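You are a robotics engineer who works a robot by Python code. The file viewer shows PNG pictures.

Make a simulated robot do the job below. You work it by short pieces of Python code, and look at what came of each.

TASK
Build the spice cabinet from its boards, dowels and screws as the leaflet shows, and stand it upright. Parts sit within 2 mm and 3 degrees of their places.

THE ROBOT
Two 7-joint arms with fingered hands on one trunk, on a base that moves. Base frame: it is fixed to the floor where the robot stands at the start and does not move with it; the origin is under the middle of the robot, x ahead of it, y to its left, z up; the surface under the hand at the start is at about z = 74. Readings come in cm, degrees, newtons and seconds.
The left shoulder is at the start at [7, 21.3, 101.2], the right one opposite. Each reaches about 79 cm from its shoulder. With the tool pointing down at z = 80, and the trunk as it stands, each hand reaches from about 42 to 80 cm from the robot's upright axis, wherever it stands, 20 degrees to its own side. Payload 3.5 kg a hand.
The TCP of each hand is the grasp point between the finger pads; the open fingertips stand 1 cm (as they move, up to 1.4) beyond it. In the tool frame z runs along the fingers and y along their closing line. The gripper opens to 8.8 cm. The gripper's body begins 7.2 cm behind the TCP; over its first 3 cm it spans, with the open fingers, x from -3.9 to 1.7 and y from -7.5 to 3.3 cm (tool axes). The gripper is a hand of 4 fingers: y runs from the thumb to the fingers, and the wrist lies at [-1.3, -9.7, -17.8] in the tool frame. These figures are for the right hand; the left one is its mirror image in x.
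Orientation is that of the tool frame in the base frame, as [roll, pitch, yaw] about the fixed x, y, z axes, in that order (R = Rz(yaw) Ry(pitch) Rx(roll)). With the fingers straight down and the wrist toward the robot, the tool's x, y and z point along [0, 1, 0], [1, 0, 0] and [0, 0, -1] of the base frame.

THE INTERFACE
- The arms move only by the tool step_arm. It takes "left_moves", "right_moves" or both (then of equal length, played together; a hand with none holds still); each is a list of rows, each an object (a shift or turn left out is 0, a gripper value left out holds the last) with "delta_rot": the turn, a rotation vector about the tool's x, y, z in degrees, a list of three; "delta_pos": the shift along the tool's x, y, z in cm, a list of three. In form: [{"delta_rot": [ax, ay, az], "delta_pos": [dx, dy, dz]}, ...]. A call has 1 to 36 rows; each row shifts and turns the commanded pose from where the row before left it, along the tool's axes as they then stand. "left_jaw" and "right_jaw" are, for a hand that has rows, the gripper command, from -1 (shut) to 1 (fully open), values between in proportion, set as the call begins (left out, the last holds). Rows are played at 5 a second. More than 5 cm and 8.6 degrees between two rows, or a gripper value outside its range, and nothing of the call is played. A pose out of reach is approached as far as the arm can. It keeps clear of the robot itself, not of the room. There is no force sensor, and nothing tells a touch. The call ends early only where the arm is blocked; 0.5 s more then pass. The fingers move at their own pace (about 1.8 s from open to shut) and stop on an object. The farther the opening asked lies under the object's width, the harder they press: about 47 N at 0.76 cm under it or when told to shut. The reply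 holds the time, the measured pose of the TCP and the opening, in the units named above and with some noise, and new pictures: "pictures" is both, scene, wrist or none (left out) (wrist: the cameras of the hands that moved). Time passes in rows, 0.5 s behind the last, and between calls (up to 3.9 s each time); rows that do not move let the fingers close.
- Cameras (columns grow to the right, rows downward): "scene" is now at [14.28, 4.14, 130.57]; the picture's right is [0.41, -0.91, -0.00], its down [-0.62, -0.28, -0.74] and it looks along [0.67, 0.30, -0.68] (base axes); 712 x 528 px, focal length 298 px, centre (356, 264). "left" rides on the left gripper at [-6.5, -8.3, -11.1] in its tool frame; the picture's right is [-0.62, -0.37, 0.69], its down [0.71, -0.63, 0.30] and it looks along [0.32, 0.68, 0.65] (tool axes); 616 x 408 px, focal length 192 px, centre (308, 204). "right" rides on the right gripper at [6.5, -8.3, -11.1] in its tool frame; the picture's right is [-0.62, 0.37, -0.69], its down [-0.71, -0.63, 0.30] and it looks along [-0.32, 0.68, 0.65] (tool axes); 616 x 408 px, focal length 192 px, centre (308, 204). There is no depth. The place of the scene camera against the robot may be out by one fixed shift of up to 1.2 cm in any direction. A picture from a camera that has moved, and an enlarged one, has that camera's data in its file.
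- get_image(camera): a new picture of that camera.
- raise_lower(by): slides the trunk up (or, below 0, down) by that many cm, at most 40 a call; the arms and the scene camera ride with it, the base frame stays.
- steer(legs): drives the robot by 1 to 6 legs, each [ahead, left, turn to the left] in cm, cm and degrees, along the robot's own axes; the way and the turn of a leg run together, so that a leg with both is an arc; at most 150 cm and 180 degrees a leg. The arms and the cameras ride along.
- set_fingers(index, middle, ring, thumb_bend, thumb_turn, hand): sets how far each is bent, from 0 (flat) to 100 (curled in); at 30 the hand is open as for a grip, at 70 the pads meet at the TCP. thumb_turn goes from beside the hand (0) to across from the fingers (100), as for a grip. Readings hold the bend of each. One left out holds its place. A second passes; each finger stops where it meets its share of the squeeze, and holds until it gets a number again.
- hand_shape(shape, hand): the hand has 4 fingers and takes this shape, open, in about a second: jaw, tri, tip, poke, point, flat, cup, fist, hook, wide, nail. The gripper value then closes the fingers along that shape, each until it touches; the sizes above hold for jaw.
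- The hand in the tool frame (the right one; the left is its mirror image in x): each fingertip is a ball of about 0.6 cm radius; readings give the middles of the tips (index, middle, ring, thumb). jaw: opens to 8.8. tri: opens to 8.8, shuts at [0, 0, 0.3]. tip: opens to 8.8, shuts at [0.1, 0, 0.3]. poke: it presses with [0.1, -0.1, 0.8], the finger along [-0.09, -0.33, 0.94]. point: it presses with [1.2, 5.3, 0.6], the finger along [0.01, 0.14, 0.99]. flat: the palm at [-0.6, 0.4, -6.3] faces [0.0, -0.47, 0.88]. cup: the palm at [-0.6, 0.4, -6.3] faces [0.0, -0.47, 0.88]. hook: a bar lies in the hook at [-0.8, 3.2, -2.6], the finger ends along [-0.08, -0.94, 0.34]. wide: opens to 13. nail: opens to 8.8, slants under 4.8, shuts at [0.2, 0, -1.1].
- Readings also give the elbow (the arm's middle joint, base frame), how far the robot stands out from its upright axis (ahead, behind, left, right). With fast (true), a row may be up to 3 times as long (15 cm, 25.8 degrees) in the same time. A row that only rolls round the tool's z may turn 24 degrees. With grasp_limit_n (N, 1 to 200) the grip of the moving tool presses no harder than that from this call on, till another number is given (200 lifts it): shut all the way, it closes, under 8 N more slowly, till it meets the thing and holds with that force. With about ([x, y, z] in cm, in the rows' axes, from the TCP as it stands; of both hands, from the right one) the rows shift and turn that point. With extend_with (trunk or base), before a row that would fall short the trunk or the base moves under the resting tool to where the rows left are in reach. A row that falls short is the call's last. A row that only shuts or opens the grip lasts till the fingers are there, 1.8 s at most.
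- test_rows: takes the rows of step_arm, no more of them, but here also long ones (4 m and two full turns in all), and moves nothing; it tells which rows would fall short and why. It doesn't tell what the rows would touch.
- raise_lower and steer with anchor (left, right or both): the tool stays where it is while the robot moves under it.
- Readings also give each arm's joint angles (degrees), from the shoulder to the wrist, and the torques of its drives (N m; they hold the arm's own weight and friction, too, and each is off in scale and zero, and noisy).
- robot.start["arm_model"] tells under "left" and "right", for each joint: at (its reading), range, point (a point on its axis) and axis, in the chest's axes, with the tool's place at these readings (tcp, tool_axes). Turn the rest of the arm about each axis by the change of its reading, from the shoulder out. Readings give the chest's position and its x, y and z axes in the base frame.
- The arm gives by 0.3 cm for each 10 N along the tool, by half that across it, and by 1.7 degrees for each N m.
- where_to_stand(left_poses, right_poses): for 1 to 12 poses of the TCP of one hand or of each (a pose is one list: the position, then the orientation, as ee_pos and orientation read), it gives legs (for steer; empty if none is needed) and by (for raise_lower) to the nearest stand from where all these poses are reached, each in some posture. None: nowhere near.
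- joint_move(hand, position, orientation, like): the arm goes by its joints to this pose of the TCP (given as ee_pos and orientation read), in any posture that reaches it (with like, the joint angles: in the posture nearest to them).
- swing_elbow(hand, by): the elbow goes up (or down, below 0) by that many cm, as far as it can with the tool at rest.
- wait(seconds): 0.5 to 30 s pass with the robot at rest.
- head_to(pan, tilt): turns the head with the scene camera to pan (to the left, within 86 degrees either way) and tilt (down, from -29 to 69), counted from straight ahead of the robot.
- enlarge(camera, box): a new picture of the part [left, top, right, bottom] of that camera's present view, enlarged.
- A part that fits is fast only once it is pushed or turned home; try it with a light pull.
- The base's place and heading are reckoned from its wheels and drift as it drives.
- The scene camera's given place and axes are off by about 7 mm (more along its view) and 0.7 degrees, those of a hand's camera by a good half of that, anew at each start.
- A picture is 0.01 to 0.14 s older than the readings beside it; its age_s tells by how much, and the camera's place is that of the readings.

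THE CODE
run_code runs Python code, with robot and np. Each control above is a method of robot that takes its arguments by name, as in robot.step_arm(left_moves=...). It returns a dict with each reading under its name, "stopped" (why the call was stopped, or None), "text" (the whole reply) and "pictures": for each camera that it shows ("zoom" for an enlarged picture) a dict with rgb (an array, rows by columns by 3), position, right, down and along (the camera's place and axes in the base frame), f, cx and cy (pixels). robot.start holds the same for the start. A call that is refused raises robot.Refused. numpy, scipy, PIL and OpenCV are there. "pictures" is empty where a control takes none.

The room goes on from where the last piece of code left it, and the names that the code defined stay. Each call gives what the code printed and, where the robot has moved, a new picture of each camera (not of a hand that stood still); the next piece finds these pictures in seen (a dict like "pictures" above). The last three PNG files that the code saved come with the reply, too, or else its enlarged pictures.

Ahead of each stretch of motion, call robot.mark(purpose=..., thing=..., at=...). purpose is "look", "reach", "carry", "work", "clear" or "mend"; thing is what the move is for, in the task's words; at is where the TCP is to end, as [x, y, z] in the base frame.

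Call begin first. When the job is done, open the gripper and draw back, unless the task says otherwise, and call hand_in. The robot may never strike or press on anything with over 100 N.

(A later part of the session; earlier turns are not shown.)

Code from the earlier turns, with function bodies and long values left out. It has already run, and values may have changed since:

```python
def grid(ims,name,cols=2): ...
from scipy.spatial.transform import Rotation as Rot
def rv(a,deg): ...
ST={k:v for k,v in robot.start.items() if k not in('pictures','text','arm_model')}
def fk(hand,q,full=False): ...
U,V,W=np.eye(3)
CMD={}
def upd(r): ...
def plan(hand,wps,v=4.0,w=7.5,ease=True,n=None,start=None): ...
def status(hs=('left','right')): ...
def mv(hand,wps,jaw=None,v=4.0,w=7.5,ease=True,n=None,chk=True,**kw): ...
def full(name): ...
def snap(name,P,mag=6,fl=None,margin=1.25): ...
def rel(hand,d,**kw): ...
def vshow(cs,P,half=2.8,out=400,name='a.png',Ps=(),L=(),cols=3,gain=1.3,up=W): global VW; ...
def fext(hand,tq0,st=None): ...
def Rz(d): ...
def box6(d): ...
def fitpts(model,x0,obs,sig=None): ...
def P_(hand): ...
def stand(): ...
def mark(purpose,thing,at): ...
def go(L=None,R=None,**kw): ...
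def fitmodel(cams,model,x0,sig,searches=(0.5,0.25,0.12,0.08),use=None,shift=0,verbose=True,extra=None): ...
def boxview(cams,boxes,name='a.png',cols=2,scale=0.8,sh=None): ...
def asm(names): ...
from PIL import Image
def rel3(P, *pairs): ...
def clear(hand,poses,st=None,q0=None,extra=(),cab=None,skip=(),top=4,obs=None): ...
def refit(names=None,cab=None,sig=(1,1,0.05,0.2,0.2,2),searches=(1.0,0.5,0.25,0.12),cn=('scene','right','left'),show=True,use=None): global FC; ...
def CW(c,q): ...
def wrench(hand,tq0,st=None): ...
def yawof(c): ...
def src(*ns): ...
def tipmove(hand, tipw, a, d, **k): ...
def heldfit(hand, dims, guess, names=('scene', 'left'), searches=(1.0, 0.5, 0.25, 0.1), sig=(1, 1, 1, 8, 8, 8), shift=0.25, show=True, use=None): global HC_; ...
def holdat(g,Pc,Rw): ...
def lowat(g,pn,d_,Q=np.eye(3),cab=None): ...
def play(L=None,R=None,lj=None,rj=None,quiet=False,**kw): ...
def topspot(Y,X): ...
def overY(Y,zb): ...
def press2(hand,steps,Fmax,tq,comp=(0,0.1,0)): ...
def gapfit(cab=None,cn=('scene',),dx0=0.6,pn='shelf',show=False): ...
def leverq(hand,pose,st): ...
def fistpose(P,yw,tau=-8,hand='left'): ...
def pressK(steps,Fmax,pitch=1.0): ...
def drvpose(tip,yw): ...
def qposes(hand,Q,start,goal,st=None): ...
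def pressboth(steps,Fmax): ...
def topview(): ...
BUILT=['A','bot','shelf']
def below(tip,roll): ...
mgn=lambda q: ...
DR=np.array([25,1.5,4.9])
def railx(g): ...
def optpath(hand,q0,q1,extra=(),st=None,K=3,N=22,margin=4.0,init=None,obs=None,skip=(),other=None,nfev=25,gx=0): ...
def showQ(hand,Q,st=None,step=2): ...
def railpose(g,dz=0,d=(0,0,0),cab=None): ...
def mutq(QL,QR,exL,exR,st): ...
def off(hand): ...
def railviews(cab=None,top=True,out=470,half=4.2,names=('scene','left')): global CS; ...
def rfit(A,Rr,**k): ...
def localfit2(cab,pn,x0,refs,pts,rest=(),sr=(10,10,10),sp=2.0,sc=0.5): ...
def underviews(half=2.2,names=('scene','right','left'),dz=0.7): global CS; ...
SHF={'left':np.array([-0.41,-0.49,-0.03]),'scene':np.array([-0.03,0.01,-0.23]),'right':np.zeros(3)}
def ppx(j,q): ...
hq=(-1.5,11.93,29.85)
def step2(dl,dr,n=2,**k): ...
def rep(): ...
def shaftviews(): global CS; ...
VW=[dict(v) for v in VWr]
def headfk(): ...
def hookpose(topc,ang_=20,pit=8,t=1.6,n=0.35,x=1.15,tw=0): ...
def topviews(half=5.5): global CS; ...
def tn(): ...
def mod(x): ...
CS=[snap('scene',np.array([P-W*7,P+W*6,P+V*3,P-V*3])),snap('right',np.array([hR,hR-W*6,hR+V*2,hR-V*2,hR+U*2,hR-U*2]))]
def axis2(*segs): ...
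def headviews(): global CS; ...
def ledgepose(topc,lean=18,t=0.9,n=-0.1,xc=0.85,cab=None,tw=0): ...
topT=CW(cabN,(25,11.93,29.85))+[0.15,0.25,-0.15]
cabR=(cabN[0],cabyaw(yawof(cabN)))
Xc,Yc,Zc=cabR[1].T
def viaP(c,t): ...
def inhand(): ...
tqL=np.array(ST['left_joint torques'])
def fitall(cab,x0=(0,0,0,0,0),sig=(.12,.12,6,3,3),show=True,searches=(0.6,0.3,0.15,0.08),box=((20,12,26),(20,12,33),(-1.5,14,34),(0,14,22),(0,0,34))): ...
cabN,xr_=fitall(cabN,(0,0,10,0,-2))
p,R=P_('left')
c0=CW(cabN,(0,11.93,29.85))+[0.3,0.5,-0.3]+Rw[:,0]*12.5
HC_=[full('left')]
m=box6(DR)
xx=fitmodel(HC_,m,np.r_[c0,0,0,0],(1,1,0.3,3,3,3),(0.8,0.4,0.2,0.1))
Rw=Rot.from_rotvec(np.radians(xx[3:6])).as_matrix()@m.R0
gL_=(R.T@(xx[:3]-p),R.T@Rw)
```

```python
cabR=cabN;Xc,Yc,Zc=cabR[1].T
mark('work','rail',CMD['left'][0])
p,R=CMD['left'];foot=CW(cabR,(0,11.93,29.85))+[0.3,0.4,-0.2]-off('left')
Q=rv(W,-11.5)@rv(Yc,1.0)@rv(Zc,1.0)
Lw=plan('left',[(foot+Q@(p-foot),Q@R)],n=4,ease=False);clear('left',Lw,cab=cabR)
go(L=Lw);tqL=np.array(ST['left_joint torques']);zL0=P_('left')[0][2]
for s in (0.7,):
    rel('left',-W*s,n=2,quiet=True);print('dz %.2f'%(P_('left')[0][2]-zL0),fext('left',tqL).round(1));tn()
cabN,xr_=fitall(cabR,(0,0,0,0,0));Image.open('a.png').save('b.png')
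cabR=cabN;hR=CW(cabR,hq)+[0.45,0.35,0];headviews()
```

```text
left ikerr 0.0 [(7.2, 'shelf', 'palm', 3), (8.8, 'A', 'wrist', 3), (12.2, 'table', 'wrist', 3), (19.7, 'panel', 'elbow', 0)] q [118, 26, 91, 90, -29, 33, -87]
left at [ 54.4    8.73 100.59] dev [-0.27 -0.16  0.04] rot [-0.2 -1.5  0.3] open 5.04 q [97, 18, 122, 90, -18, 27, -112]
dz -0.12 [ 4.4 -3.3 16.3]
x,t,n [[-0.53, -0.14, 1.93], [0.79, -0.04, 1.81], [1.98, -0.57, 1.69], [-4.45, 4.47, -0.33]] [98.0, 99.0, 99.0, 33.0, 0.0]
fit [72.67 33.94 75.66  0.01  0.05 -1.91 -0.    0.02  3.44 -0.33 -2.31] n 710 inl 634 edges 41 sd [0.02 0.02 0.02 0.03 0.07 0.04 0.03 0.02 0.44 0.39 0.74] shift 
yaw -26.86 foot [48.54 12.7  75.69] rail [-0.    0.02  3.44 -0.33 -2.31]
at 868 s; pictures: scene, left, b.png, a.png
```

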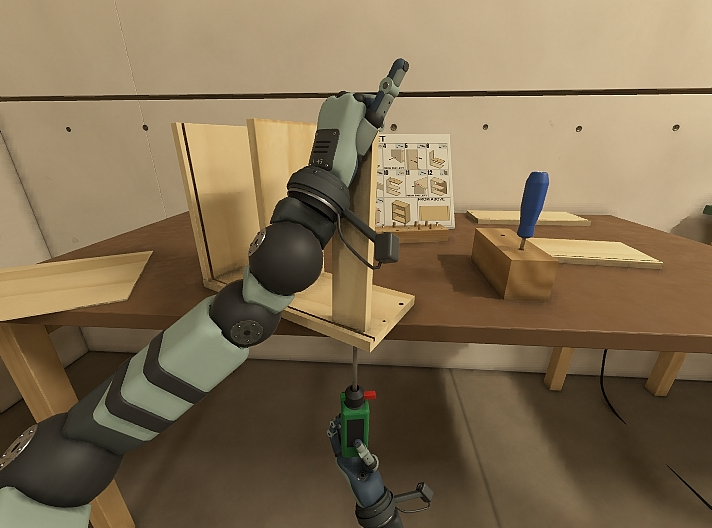

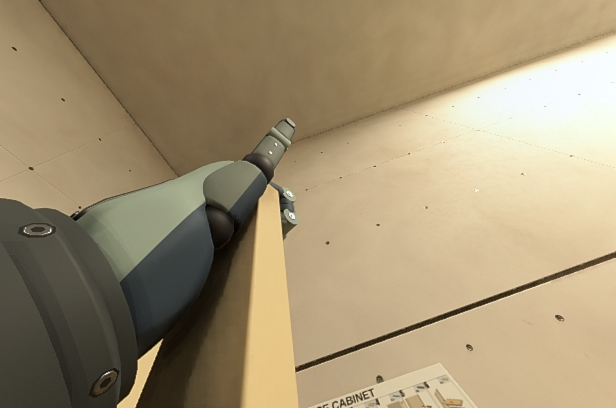

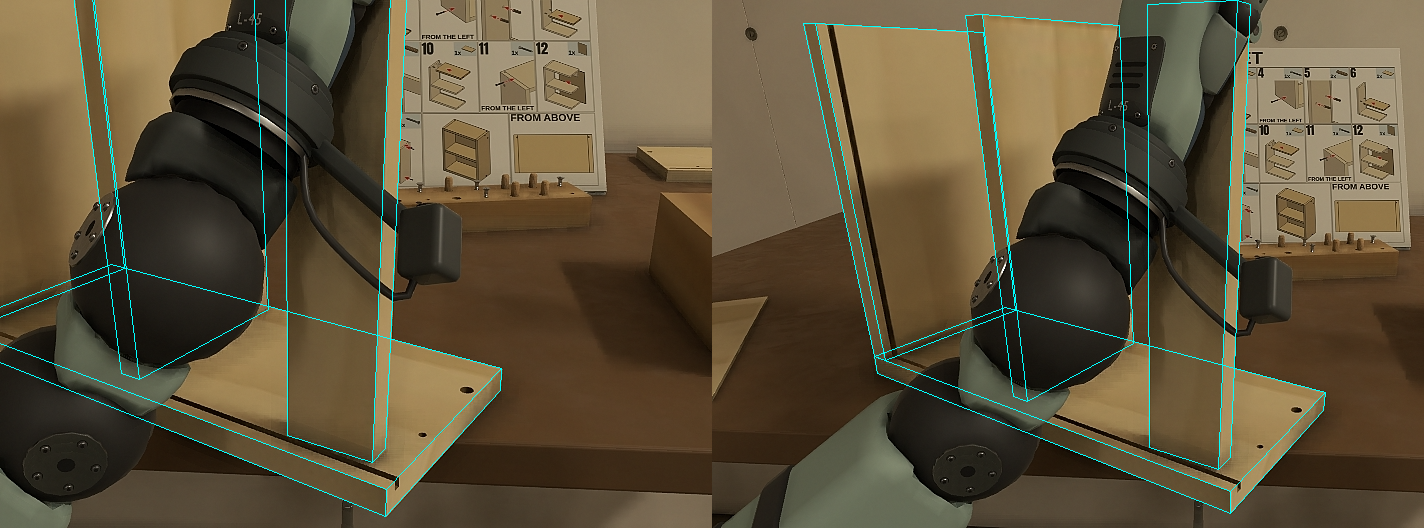

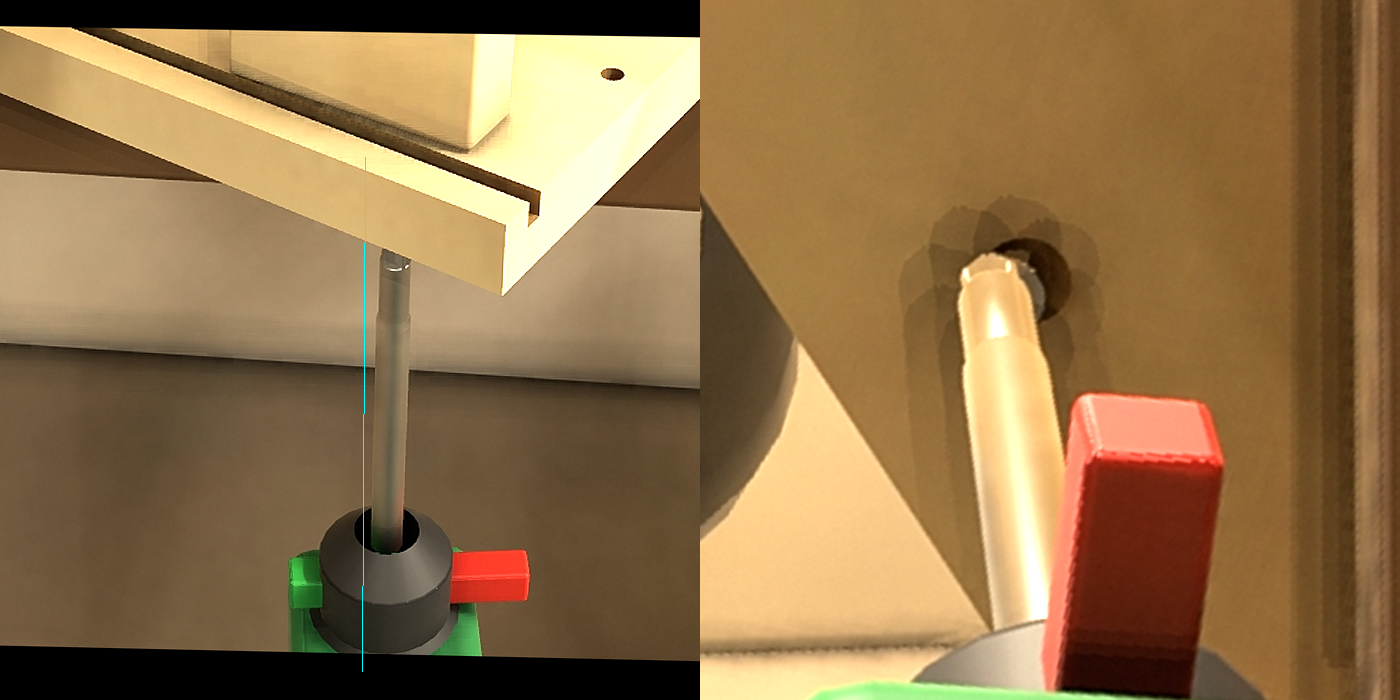

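```python
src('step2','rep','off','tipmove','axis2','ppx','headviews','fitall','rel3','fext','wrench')
status()
```

```text
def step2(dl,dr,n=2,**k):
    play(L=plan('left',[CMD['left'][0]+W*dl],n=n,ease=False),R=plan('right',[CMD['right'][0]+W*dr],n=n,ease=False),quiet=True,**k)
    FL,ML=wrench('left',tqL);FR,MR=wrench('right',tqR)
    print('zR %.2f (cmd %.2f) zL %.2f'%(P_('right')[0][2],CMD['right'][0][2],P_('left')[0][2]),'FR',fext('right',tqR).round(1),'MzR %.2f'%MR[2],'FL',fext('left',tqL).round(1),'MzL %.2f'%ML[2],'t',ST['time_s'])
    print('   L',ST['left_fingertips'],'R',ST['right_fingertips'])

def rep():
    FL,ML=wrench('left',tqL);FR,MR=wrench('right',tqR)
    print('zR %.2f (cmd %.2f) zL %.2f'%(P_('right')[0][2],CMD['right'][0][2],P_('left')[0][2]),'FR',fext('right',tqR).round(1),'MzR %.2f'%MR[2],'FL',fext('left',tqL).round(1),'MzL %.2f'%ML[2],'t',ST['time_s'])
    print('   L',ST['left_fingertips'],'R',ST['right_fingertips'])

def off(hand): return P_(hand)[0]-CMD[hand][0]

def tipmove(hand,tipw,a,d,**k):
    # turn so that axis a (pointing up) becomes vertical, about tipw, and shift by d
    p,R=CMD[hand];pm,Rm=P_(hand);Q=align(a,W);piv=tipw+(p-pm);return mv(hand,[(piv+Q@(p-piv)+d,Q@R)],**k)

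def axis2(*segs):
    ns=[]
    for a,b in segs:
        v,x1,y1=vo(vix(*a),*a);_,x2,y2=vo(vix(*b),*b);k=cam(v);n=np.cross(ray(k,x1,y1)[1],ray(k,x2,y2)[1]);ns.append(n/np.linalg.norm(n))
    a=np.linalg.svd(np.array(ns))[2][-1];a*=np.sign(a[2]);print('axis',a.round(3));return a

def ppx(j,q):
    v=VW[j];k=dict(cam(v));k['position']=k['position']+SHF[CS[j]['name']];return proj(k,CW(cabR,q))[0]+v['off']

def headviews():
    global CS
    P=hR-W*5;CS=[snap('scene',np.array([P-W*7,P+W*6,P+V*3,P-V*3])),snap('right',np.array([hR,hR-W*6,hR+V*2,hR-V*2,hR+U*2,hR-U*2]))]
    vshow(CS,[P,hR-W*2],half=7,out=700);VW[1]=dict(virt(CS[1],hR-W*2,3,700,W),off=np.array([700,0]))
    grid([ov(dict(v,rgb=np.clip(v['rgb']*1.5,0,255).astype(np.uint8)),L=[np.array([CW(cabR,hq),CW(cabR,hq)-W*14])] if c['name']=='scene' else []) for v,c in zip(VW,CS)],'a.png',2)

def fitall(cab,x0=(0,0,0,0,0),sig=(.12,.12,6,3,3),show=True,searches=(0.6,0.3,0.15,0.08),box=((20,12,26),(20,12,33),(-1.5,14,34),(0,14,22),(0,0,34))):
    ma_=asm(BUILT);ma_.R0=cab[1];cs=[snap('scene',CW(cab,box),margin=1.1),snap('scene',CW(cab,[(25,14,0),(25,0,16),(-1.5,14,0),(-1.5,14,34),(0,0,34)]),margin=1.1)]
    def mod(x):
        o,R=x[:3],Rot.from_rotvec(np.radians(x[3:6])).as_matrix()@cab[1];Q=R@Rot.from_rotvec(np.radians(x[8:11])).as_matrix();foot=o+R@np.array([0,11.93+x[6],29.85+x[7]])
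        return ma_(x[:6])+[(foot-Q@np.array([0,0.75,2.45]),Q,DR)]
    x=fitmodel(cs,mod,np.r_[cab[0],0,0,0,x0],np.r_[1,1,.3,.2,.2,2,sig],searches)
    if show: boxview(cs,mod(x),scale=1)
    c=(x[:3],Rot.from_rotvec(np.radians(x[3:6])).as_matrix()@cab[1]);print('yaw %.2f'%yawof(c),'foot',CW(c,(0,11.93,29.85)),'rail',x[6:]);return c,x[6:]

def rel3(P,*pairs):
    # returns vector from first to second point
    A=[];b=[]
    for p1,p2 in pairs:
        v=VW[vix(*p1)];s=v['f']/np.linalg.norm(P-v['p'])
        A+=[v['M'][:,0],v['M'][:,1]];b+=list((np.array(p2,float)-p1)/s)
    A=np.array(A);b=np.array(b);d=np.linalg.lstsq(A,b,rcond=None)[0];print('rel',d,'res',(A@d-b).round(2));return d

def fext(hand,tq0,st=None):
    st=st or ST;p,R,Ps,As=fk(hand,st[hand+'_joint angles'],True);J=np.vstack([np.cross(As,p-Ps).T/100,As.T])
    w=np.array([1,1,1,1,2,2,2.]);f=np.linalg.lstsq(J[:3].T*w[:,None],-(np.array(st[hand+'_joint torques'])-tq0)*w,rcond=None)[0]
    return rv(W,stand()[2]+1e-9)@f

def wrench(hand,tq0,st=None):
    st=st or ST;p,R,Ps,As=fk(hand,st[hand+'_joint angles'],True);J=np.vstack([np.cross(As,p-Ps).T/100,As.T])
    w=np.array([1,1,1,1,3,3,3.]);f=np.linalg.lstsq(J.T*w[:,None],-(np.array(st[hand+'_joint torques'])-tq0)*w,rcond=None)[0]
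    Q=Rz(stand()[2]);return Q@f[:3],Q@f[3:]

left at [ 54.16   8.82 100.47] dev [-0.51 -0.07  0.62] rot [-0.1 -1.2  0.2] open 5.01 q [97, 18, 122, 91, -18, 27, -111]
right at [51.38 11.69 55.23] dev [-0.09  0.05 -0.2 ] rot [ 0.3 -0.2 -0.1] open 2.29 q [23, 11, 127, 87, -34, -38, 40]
at 868 s; pictures: none, as the robot has not moved
```

```python
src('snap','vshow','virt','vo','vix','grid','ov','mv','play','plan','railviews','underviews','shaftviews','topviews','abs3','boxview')
print(hq,hR,SHF)
headviews()
```

```text
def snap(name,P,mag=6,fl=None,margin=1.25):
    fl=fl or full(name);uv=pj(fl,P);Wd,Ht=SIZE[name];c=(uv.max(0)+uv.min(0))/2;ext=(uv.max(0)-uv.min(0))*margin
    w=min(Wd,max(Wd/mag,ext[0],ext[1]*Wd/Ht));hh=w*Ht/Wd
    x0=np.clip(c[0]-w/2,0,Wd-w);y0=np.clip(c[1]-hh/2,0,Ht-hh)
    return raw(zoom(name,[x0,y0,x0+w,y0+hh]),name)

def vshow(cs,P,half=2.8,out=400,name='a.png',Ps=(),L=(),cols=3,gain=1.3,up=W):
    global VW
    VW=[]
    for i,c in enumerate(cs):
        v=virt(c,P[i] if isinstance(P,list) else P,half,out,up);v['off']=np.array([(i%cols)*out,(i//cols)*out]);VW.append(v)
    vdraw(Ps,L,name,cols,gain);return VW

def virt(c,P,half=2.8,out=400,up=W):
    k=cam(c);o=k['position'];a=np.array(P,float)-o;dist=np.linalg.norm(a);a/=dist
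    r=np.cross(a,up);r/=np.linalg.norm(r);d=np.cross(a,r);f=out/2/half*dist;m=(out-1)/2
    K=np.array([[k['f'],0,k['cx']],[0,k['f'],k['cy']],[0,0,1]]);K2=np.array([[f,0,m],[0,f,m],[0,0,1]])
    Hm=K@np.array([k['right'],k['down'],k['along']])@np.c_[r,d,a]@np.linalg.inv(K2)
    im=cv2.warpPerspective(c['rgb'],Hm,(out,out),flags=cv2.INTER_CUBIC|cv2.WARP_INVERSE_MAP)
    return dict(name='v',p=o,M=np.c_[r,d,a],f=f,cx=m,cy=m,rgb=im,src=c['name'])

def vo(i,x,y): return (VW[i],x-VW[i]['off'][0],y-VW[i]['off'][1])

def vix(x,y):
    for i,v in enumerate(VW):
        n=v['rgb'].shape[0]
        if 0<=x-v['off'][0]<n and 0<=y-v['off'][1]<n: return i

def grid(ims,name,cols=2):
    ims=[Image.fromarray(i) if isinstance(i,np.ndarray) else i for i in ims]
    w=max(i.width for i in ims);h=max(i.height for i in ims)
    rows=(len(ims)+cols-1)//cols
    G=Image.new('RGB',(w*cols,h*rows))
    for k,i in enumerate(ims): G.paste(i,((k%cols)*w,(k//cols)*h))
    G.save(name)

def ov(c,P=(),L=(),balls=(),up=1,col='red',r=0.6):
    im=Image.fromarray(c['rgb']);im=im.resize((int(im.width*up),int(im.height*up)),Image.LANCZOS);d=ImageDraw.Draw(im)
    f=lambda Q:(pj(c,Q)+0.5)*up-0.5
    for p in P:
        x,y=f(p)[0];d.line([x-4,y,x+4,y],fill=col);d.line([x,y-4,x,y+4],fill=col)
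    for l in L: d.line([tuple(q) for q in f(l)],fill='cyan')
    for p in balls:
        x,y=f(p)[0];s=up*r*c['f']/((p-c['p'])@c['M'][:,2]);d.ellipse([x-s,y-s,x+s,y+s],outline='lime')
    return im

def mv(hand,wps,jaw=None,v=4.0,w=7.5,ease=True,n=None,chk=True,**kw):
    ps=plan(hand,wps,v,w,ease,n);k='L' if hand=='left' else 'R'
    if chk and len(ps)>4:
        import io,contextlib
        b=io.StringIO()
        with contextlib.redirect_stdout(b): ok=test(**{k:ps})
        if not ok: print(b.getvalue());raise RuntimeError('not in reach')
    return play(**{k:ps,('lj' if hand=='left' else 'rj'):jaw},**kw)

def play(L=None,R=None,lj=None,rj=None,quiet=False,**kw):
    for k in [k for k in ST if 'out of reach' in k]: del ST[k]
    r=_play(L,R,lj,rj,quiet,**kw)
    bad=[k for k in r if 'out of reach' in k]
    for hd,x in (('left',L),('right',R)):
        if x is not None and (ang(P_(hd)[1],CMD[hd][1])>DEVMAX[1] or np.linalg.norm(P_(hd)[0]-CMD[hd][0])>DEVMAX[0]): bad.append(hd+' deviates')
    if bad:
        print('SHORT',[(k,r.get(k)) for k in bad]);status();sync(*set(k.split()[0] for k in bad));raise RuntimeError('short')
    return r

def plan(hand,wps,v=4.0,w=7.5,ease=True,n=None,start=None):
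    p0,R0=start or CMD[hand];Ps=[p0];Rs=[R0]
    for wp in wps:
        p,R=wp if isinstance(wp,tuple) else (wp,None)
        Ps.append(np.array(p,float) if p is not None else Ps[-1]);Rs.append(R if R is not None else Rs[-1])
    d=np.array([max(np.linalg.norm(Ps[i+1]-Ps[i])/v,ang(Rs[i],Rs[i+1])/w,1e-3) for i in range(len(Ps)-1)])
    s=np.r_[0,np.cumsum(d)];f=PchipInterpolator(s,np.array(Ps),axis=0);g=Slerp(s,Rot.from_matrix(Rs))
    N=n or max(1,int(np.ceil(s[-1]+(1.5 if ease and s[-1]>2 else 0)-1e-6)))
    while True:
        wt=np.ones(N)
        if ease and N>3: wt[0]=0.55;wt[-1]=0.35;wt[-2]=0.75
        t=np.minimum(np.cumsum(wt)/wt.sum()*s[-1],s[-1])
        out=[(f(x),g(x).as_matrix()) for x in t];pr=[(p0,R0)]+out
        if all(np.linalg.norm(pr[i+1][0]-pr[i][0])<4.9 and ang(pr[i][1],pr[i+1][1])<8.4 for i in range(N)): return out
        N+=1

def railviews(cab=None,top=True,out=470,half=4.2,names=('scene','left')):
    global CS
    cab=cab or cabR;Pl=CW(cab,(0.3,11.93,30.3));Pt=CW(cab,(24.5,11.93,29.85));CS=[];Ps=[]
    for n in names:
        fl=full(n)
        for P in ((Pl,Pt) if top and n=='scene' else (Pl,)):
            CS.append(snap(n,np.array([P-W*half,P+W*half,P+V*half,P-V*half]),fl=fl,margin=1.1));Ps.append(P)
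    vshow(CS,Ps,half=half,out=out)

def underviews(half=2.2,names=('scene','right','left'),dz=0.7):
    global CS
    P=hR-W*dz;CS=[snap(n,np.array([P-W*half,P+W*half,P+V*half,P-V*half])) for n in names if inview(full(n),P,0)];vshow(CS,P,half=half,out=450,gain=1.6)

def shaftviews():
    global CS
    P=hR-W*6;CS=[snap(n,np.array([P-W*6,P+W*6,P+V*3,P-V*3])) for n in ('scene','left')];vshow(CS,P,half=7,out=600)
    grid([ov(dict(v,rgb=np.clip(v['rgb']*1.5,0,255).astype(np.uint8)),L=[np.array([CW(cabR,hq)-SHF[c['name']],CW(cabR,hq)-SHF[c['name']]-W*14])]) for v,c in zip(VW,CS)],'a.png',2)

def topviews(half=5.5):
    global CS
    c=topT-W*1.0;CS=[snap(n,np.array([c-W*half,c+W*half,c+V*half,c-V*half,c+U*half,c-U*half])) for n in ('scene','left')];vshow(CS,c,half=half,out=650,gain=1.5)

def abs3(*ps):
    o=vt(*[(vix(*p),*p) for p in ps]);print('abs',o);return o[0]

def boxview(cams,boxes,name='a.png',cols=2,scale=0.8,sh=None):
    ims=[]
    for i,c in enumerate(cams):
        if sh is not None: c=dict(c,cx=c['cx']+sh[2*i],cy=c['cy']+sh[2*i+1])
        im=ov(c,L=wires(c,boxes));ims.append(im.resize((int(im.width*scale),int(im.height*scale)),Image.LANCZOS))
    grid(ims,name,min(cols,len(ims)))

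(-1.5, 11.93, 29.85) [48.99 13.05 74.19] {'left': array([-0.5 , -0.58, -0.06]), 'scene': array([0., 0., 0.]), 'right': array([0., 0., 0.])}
at 868 s; pictures: a.png
```

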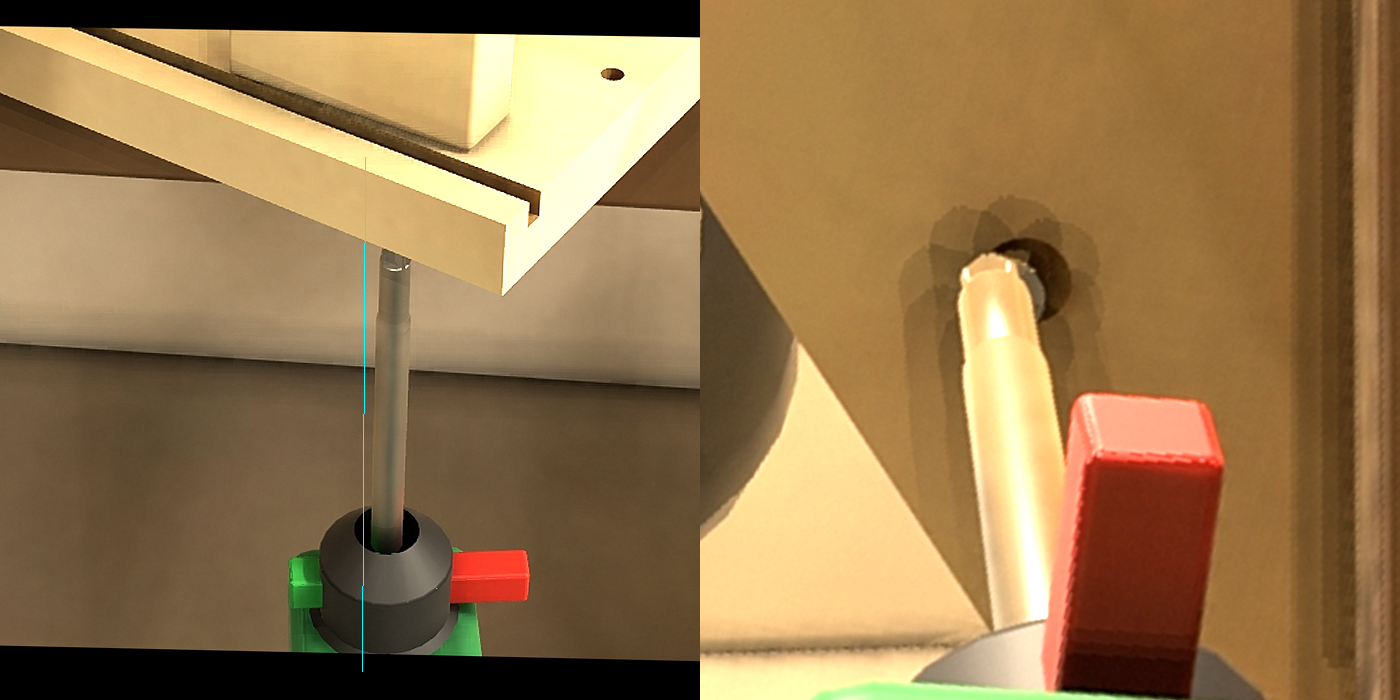

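```python
fs=full('scene');fl_=full('left');fr=full('right')
Image.fromarray(fs['rgb']).resize((1424,1056),Image.LANCZOS).save('a.png')
grid([Image.fromarray(fl_['rgb']).resize((924,612),Image.LANCZOS),Image.fromarray(fr['rgb']).resize((924,612),Image.LANCZOS)],'b.png',2)
rep()
print(cabR)
```

```text
zR 55.23 (cmd 55.43) zL 100.47 FR [0.3 0.4 0.8] MzR 0.01 FL [ 4.4 -3.3 16.3] MzL -0.07 t 867.9
   L [[-0.53, -0.64, -4.66], [0.79, -0.49, -4.72], [1.98, -0.9, -5.07], [-4.45, 4.51, -4.48]] R [[0.42, 1.15, 0.19], [-0.73, 2.12, 0.3], [-2.49, 2.71, 0.04], [-2.89, -2.14, -0.56]]
(array([72.67, 33.94, 75.66]), array([[ 0.  , -0.89, -0.45],
       [ 0.  ,  0.45, -0.89],
       [ 1.  , -0.  ,  0.  ]]))
at 868 s; pictures: a.png, b.png
```

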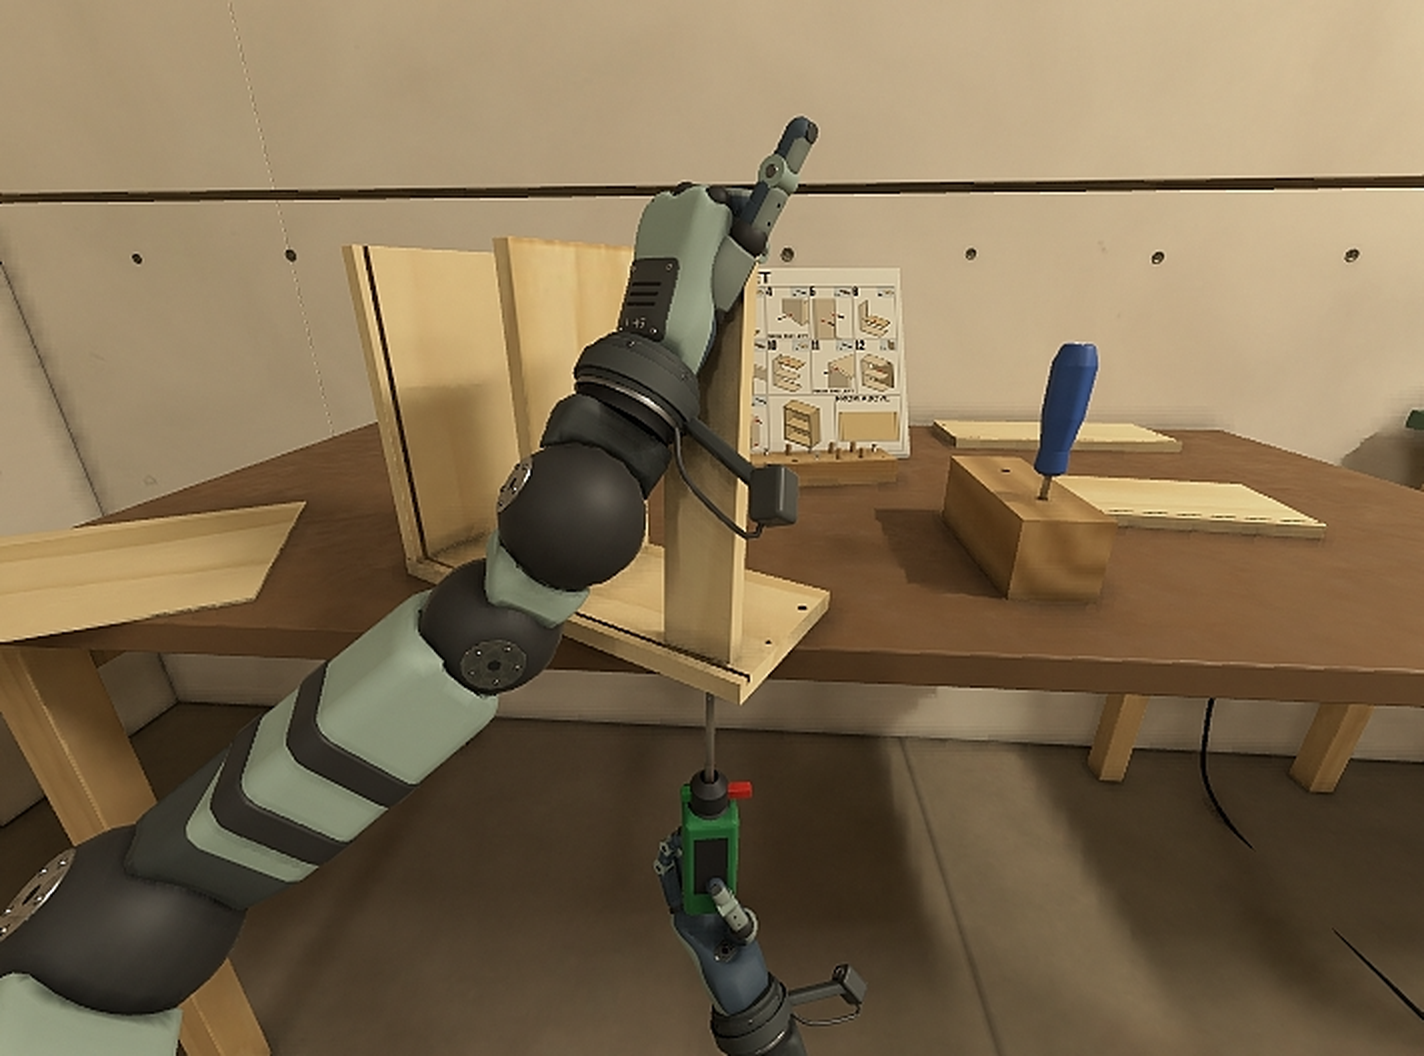

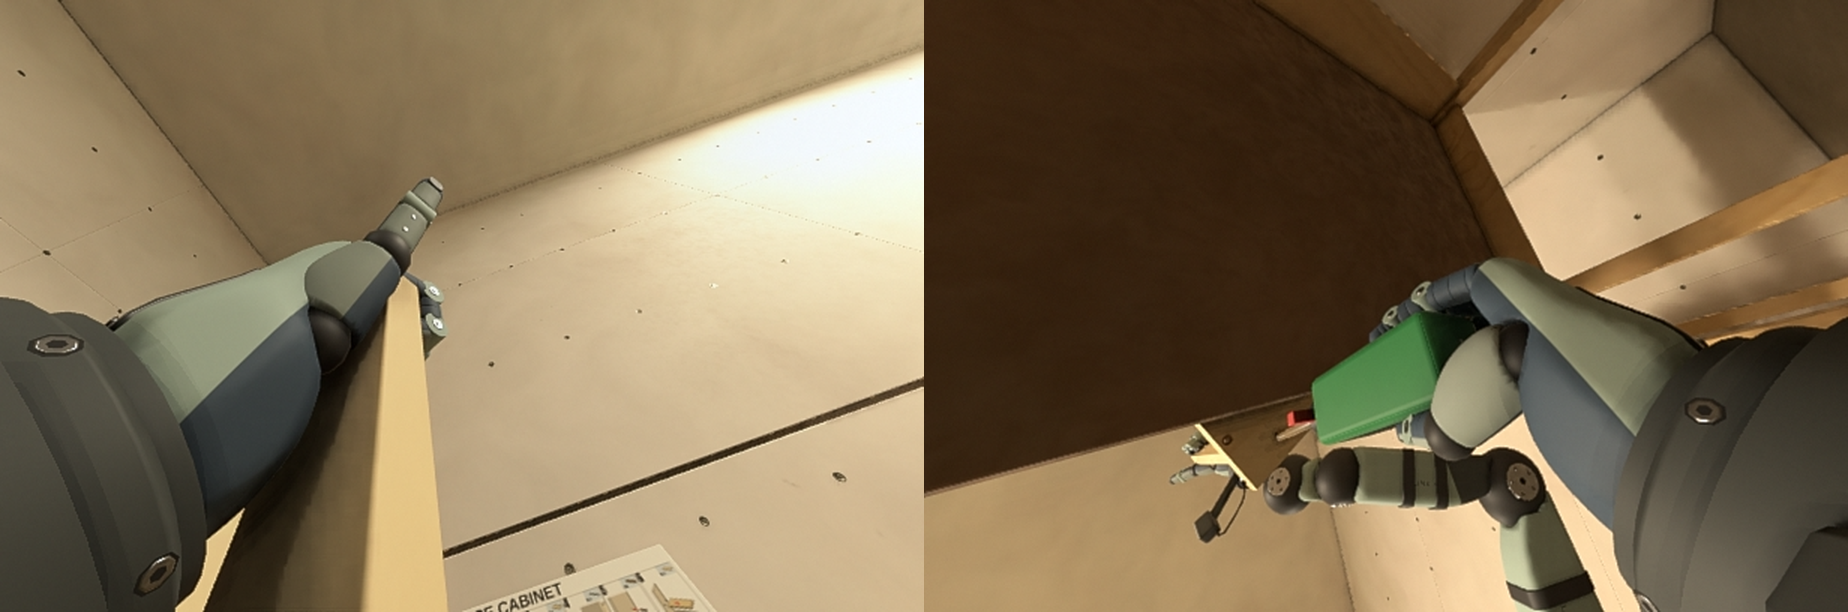

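```python
def fat(hand,tq0,P,st=None):
    # pure force acting at table-frame point P
    st=st or ST;p,R,Ps,As=fk(hand,st[hand+'_joint angles'],True)
    Q=Rz(stand()[2]);pp=p+Q.T@(np.array(P)-P_(hand)[0])
    J=np.cross(As,pp-Ps)/100;w=np.array([1,1,1,1,2,2,2.]);t=-(np.array(st[hand+'_joint torques'])-tq0)
    f=np.linalg.lstsq(J*w[:,None],t*w,rcond=None)[0]
    return Q@f,(t-J@f).round(2)
foot=CW(cabR,(0,11.93,29.85));Yc=cabR[1][:,1];Zc=cabR[1][:,2]
print(fat('left',tqL,foot));print(wrench('left',tqL));print(fext('left',tqL))
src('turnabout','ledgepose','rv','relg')
```

```text
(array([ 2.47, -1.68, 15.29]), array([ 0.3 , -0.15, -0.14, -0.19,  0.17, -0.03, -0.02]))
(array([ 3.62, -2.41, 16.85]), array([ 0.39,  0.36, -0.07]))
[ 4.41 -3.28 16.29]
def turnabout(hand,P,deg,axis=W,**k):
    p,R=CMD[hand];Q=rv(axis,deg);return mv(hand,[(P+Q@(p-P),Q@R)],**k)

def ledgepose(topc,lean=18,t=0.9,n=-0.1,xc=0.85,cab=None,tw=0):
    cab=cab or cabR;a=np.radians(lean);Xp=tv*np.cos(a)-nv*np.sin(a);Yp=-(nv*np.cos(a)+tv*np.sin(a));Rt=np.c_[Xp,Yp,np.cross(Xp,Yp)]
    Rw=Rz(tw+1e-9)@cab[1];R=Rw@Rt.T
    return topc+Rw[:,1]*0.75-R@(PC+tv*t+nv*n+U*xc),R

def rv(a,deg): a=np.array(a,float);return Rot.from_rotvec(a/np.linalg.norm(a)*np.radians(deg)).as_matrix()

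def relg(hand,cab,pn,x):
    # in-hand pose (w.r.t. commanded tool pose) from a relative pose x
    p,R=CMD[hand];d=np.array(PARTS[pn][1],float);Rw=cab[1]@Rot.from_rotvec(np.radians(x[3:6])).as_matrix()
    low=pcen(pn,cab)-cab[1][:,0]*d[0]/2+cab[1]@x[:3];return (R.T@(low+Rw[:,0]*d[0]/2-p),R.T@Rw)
at 868 s; pictures: none, as the robot has not moved
```

```python
top=foot+W*25
p,R=CMD['left'];Q1=rv(Zc,2.3);p1=foot+Q1@(p-foot);Q2=rv(Zc,0.8)@rv(W,-4.0);p2=top+Q2@(p1-top)
mark('mend','rail',p2)
play(L=plan('left',[(p2,Q2@Q1@R)],n=4),R=plan('right',[CMD['right'][0]-W*0.4],n=4))
print(fat('left',tqL,foot));rep()
cabR,xr=fitall(cabR)
```

```text
left at [ 53.2    8.84 100.64] dev [-0.36 -0.13  0.43] rot [-0.2 -0.9  0.1] open 5.06 q [96, 19, 122, 92, -20, 23, -110]
right at [51.46 11.56 54.85] dev [-0.01 -0.08 -0.18] rot [ 0.4 -0.1 -0.1] open 2.29 q [23, 11, 127, 86, -34, -38, 40]
(array([-1.32, -0.3 , 10.23]), array([ 0.77, -0.12, -0.56, -0.22,  0.3 , -0.19,  0.01]))
zR 54.85 (cmd 55.03) zL 100.64 FR [0.8 0.8 1.3] MzR -0.07 FL [ 2.5 -3.3 11.7] MzL -0.20 t 869.9
   L [[-0.5, -0.54, -4.66], [0.81, -0.38, -4.67], [1.89, -0.82, -5.12], [-4.15, 4.72, -4.84]] R [[0.42, 1.15, 0.19], [-0.73, 2.12, 0.3], [-2.49, 2.71, 0.04], [-2.89, -2.14, -0.56]]
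fit [72.68 33.93 75.67  0.   -0.02 -0.01  0.07  0.02 -1.98 -0.39 -0.43] n 697 inl 635 edges 41 sd [0.02 0.01 0.01 0.03 0.06 0.04 0.03 0.02 0.37 0.4  0.65] shift 
yaw -26.88 foot [48.54 12.7  75.69] rail [ 0.07  0.02 -1.98 -0.39 -0.43]
at 870 s; pictures: scene, right, left, a.png
```

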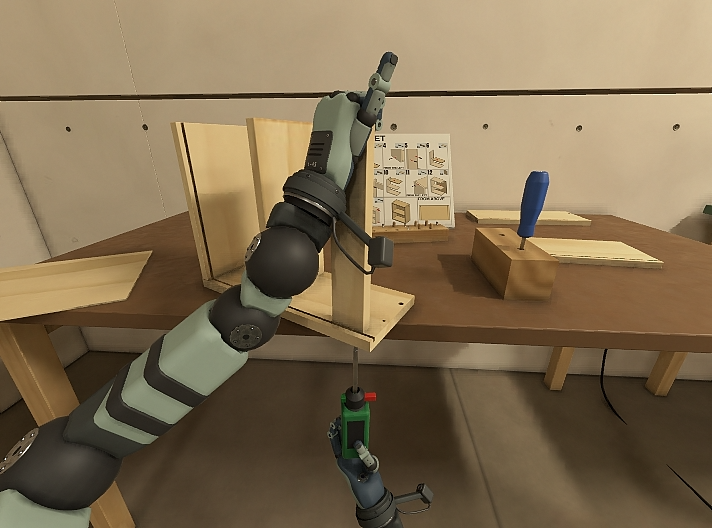

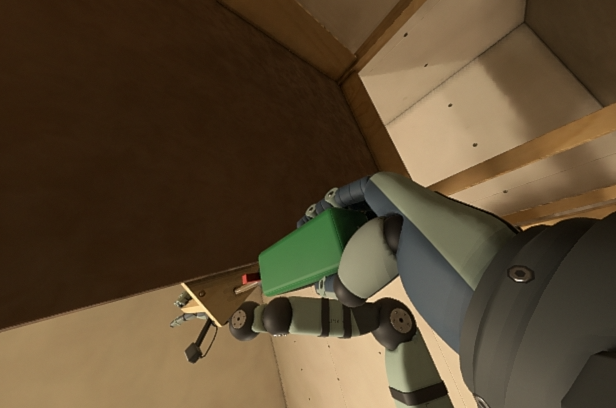

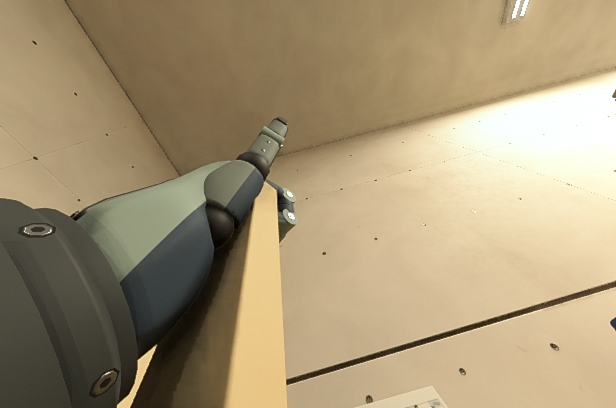

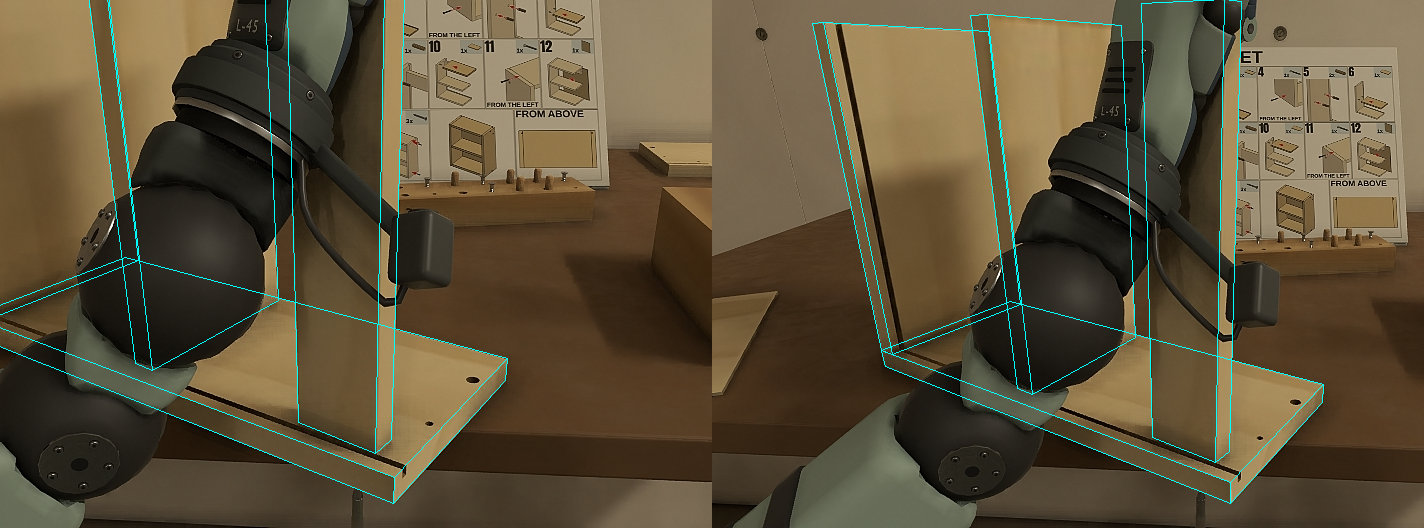

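```python
hR=CW(cabR,hq);print(hR);headviews()
```

```text
[48.54 12.7  74.19]
at 870 s; pictures: a.png
```

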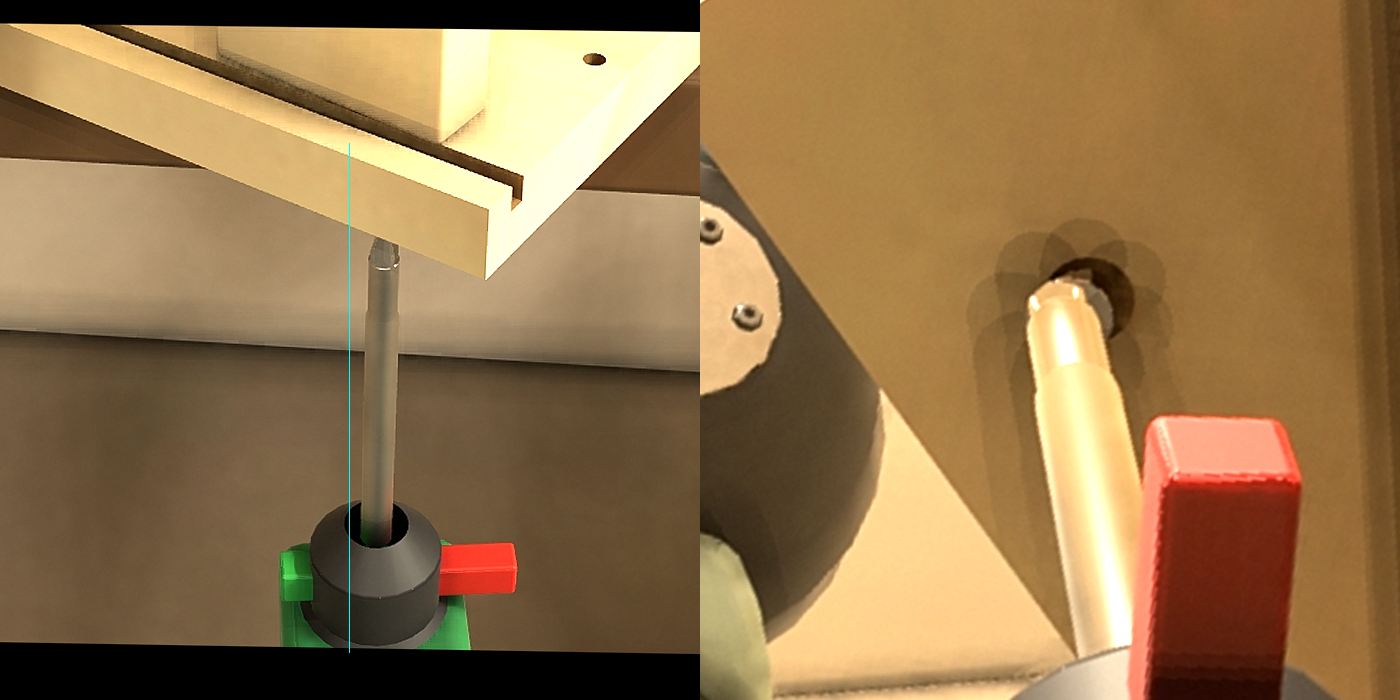

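```python
a=axis2(((383,265),(377,540)),((1060,300),(1108,640)))
P=hR-W*1.2
CS=[snap('scene',np.array([P-W*2,P+W*2,P+V*2,P-V*2])),snap('right',np.array([P-W*1.5,P+W*1.5,P+V*1.5,P-V*1.5]))]
vshow(CS,P,half=1.8,out=700,gain=1.3)
print(ppx(0,(-2.4,11.93,29.85)),ppx(0,hq),ppx(1,(-2.4,11.93,29.85)),ppx(1,hq),VW[1]['p'],VW[1]['M'])
```

```text
axis [-0.05 -0.01  1.  ]
[349.74 302.28] [349.5  158.23] [1049.52  328.35] [1049.5   267.91] [49.7   1.18 43.17] [[ 0.99 -0.09 -0.04]
 [ 0.1   0.93  0.36]
 [-0.   -0.36  0.93]]
at 870 s; pictures: a.png
```

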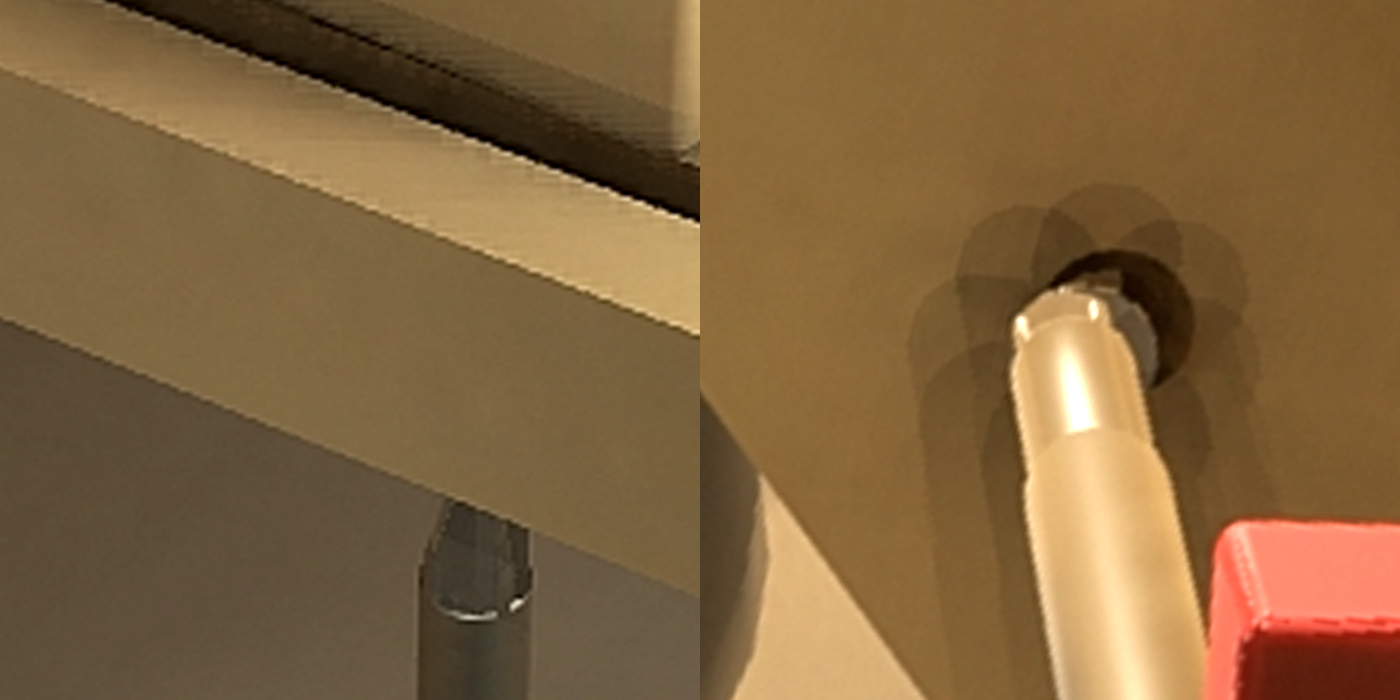

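```python
d=rel3(P,((477,485),(350,302)),((1060,329),(1085,345)))
head=hR-W*0.9;tipw=head-d
mark('work','screw into the rail',CMD['right'][0]+d)
tipmove('right',tipw,a,np.array([d[0],d[1],d[2]-0.6]),n=3)
CS=[snap('scene',np.array([P-W*2,P+W*2,P+V*2,P-V*2])),snap('right',np.array([P-W*1.5,P+W*1.5,P+V*1.5,P-V*1.5]))]
vshow(CS,P,half=1.8,out=700,gain=1.3)
print(ppx(0,(-2.4,11.93,29.85)),ppx(0,hq),ppx(1,(-2.4,11.93,29.85)),ppx(1,hq))
```

```text
rel [0.05 0.6  1.12] res [ 0.06 -0.03 -0.02  0.07]
right at [50.48 11.94 55.37] dev [-0.21 -0.09 -0.06] rot [ 0.1 -0.1 -0.2] open 2.28 q [22, 12, 126, 91, -34, -33, 38]
[349.74 302.27] [349.5  158.18] [1049.56  328.81] [1049.5   269.72]
at 871 s; pictures: scene, right, a.png
```

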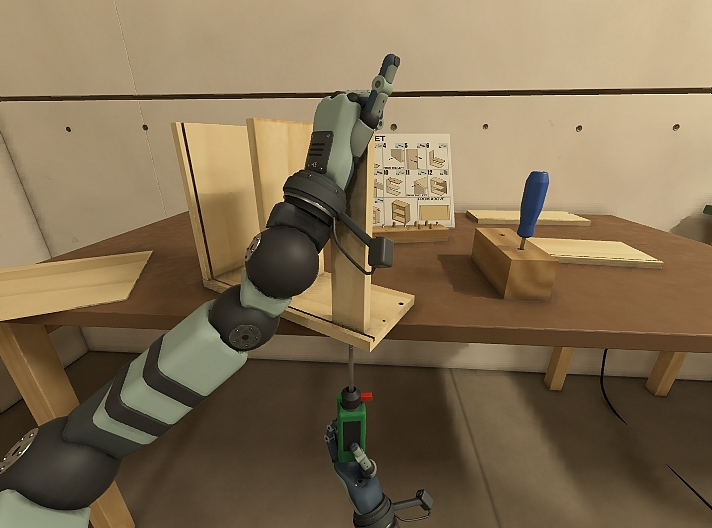

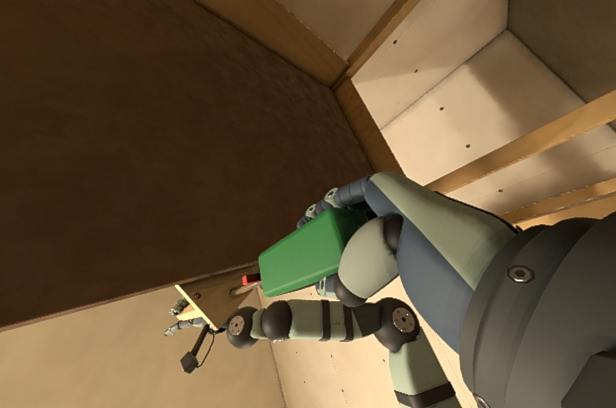

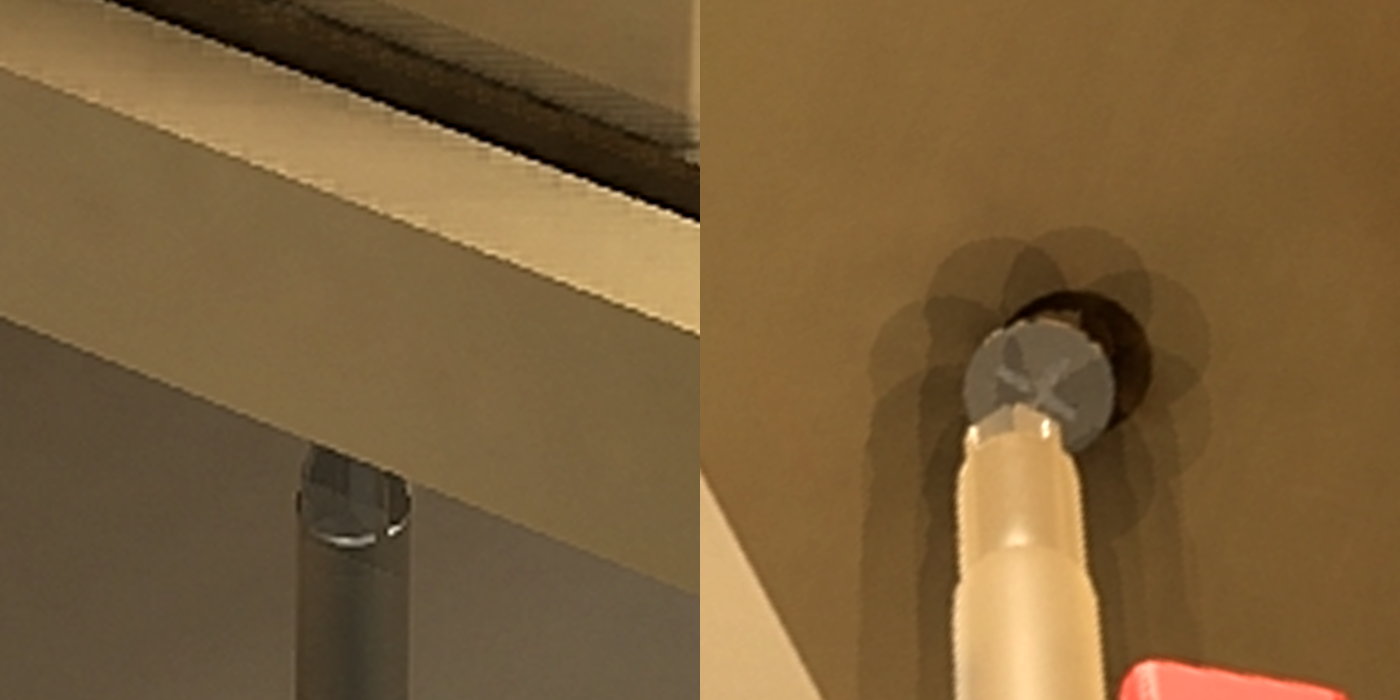

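```python
tqR=np.array(ST['right_joint torques'])
def hv(half=1.8):
    global CS
    P=hR-W*1.2
    CS=[snap('scene',np.array([P-W*2,P+W*2,P+V*2,P-V*2])),snap('right',np.array([P-W*1.5,P+W*1.5,P+V*1.5,P-V*1.5]))]
    vshow(CS,P,half=half,out=600,gain=1.3);print(ppx(0,hq))
play(R=plan('right',[CMD['right'][0]+np.array([0.12,-0.04,0.3]),CMD['right'][0]+np.array([0.12,-0.04,0.8])],n=3,ease=False),quiet=True);rep();hv()
```

```text
zR 55.99 (cmd 56.23) zL 100.49 FR [-0.7 -0.2 -1.2] MzR -0.03 FL [ 2.  -3.6 11. ] MzL -0.20 t 872.1
   L [[-0.44, -0.48, -4.51], [0.79, -0.85, -4.84], [2.29, -0.91, -5.12], [-3.99, 4.73, -4.56]] R [[0.42, 1.15, 0.19], [-0.73, 2.12, 0.3], [-2.42, 2.72, 0.09], [-3.01, -2.07, -0.6]]
[299.5  135.52]
at 872 s; pictures: scene, right, a.png
```

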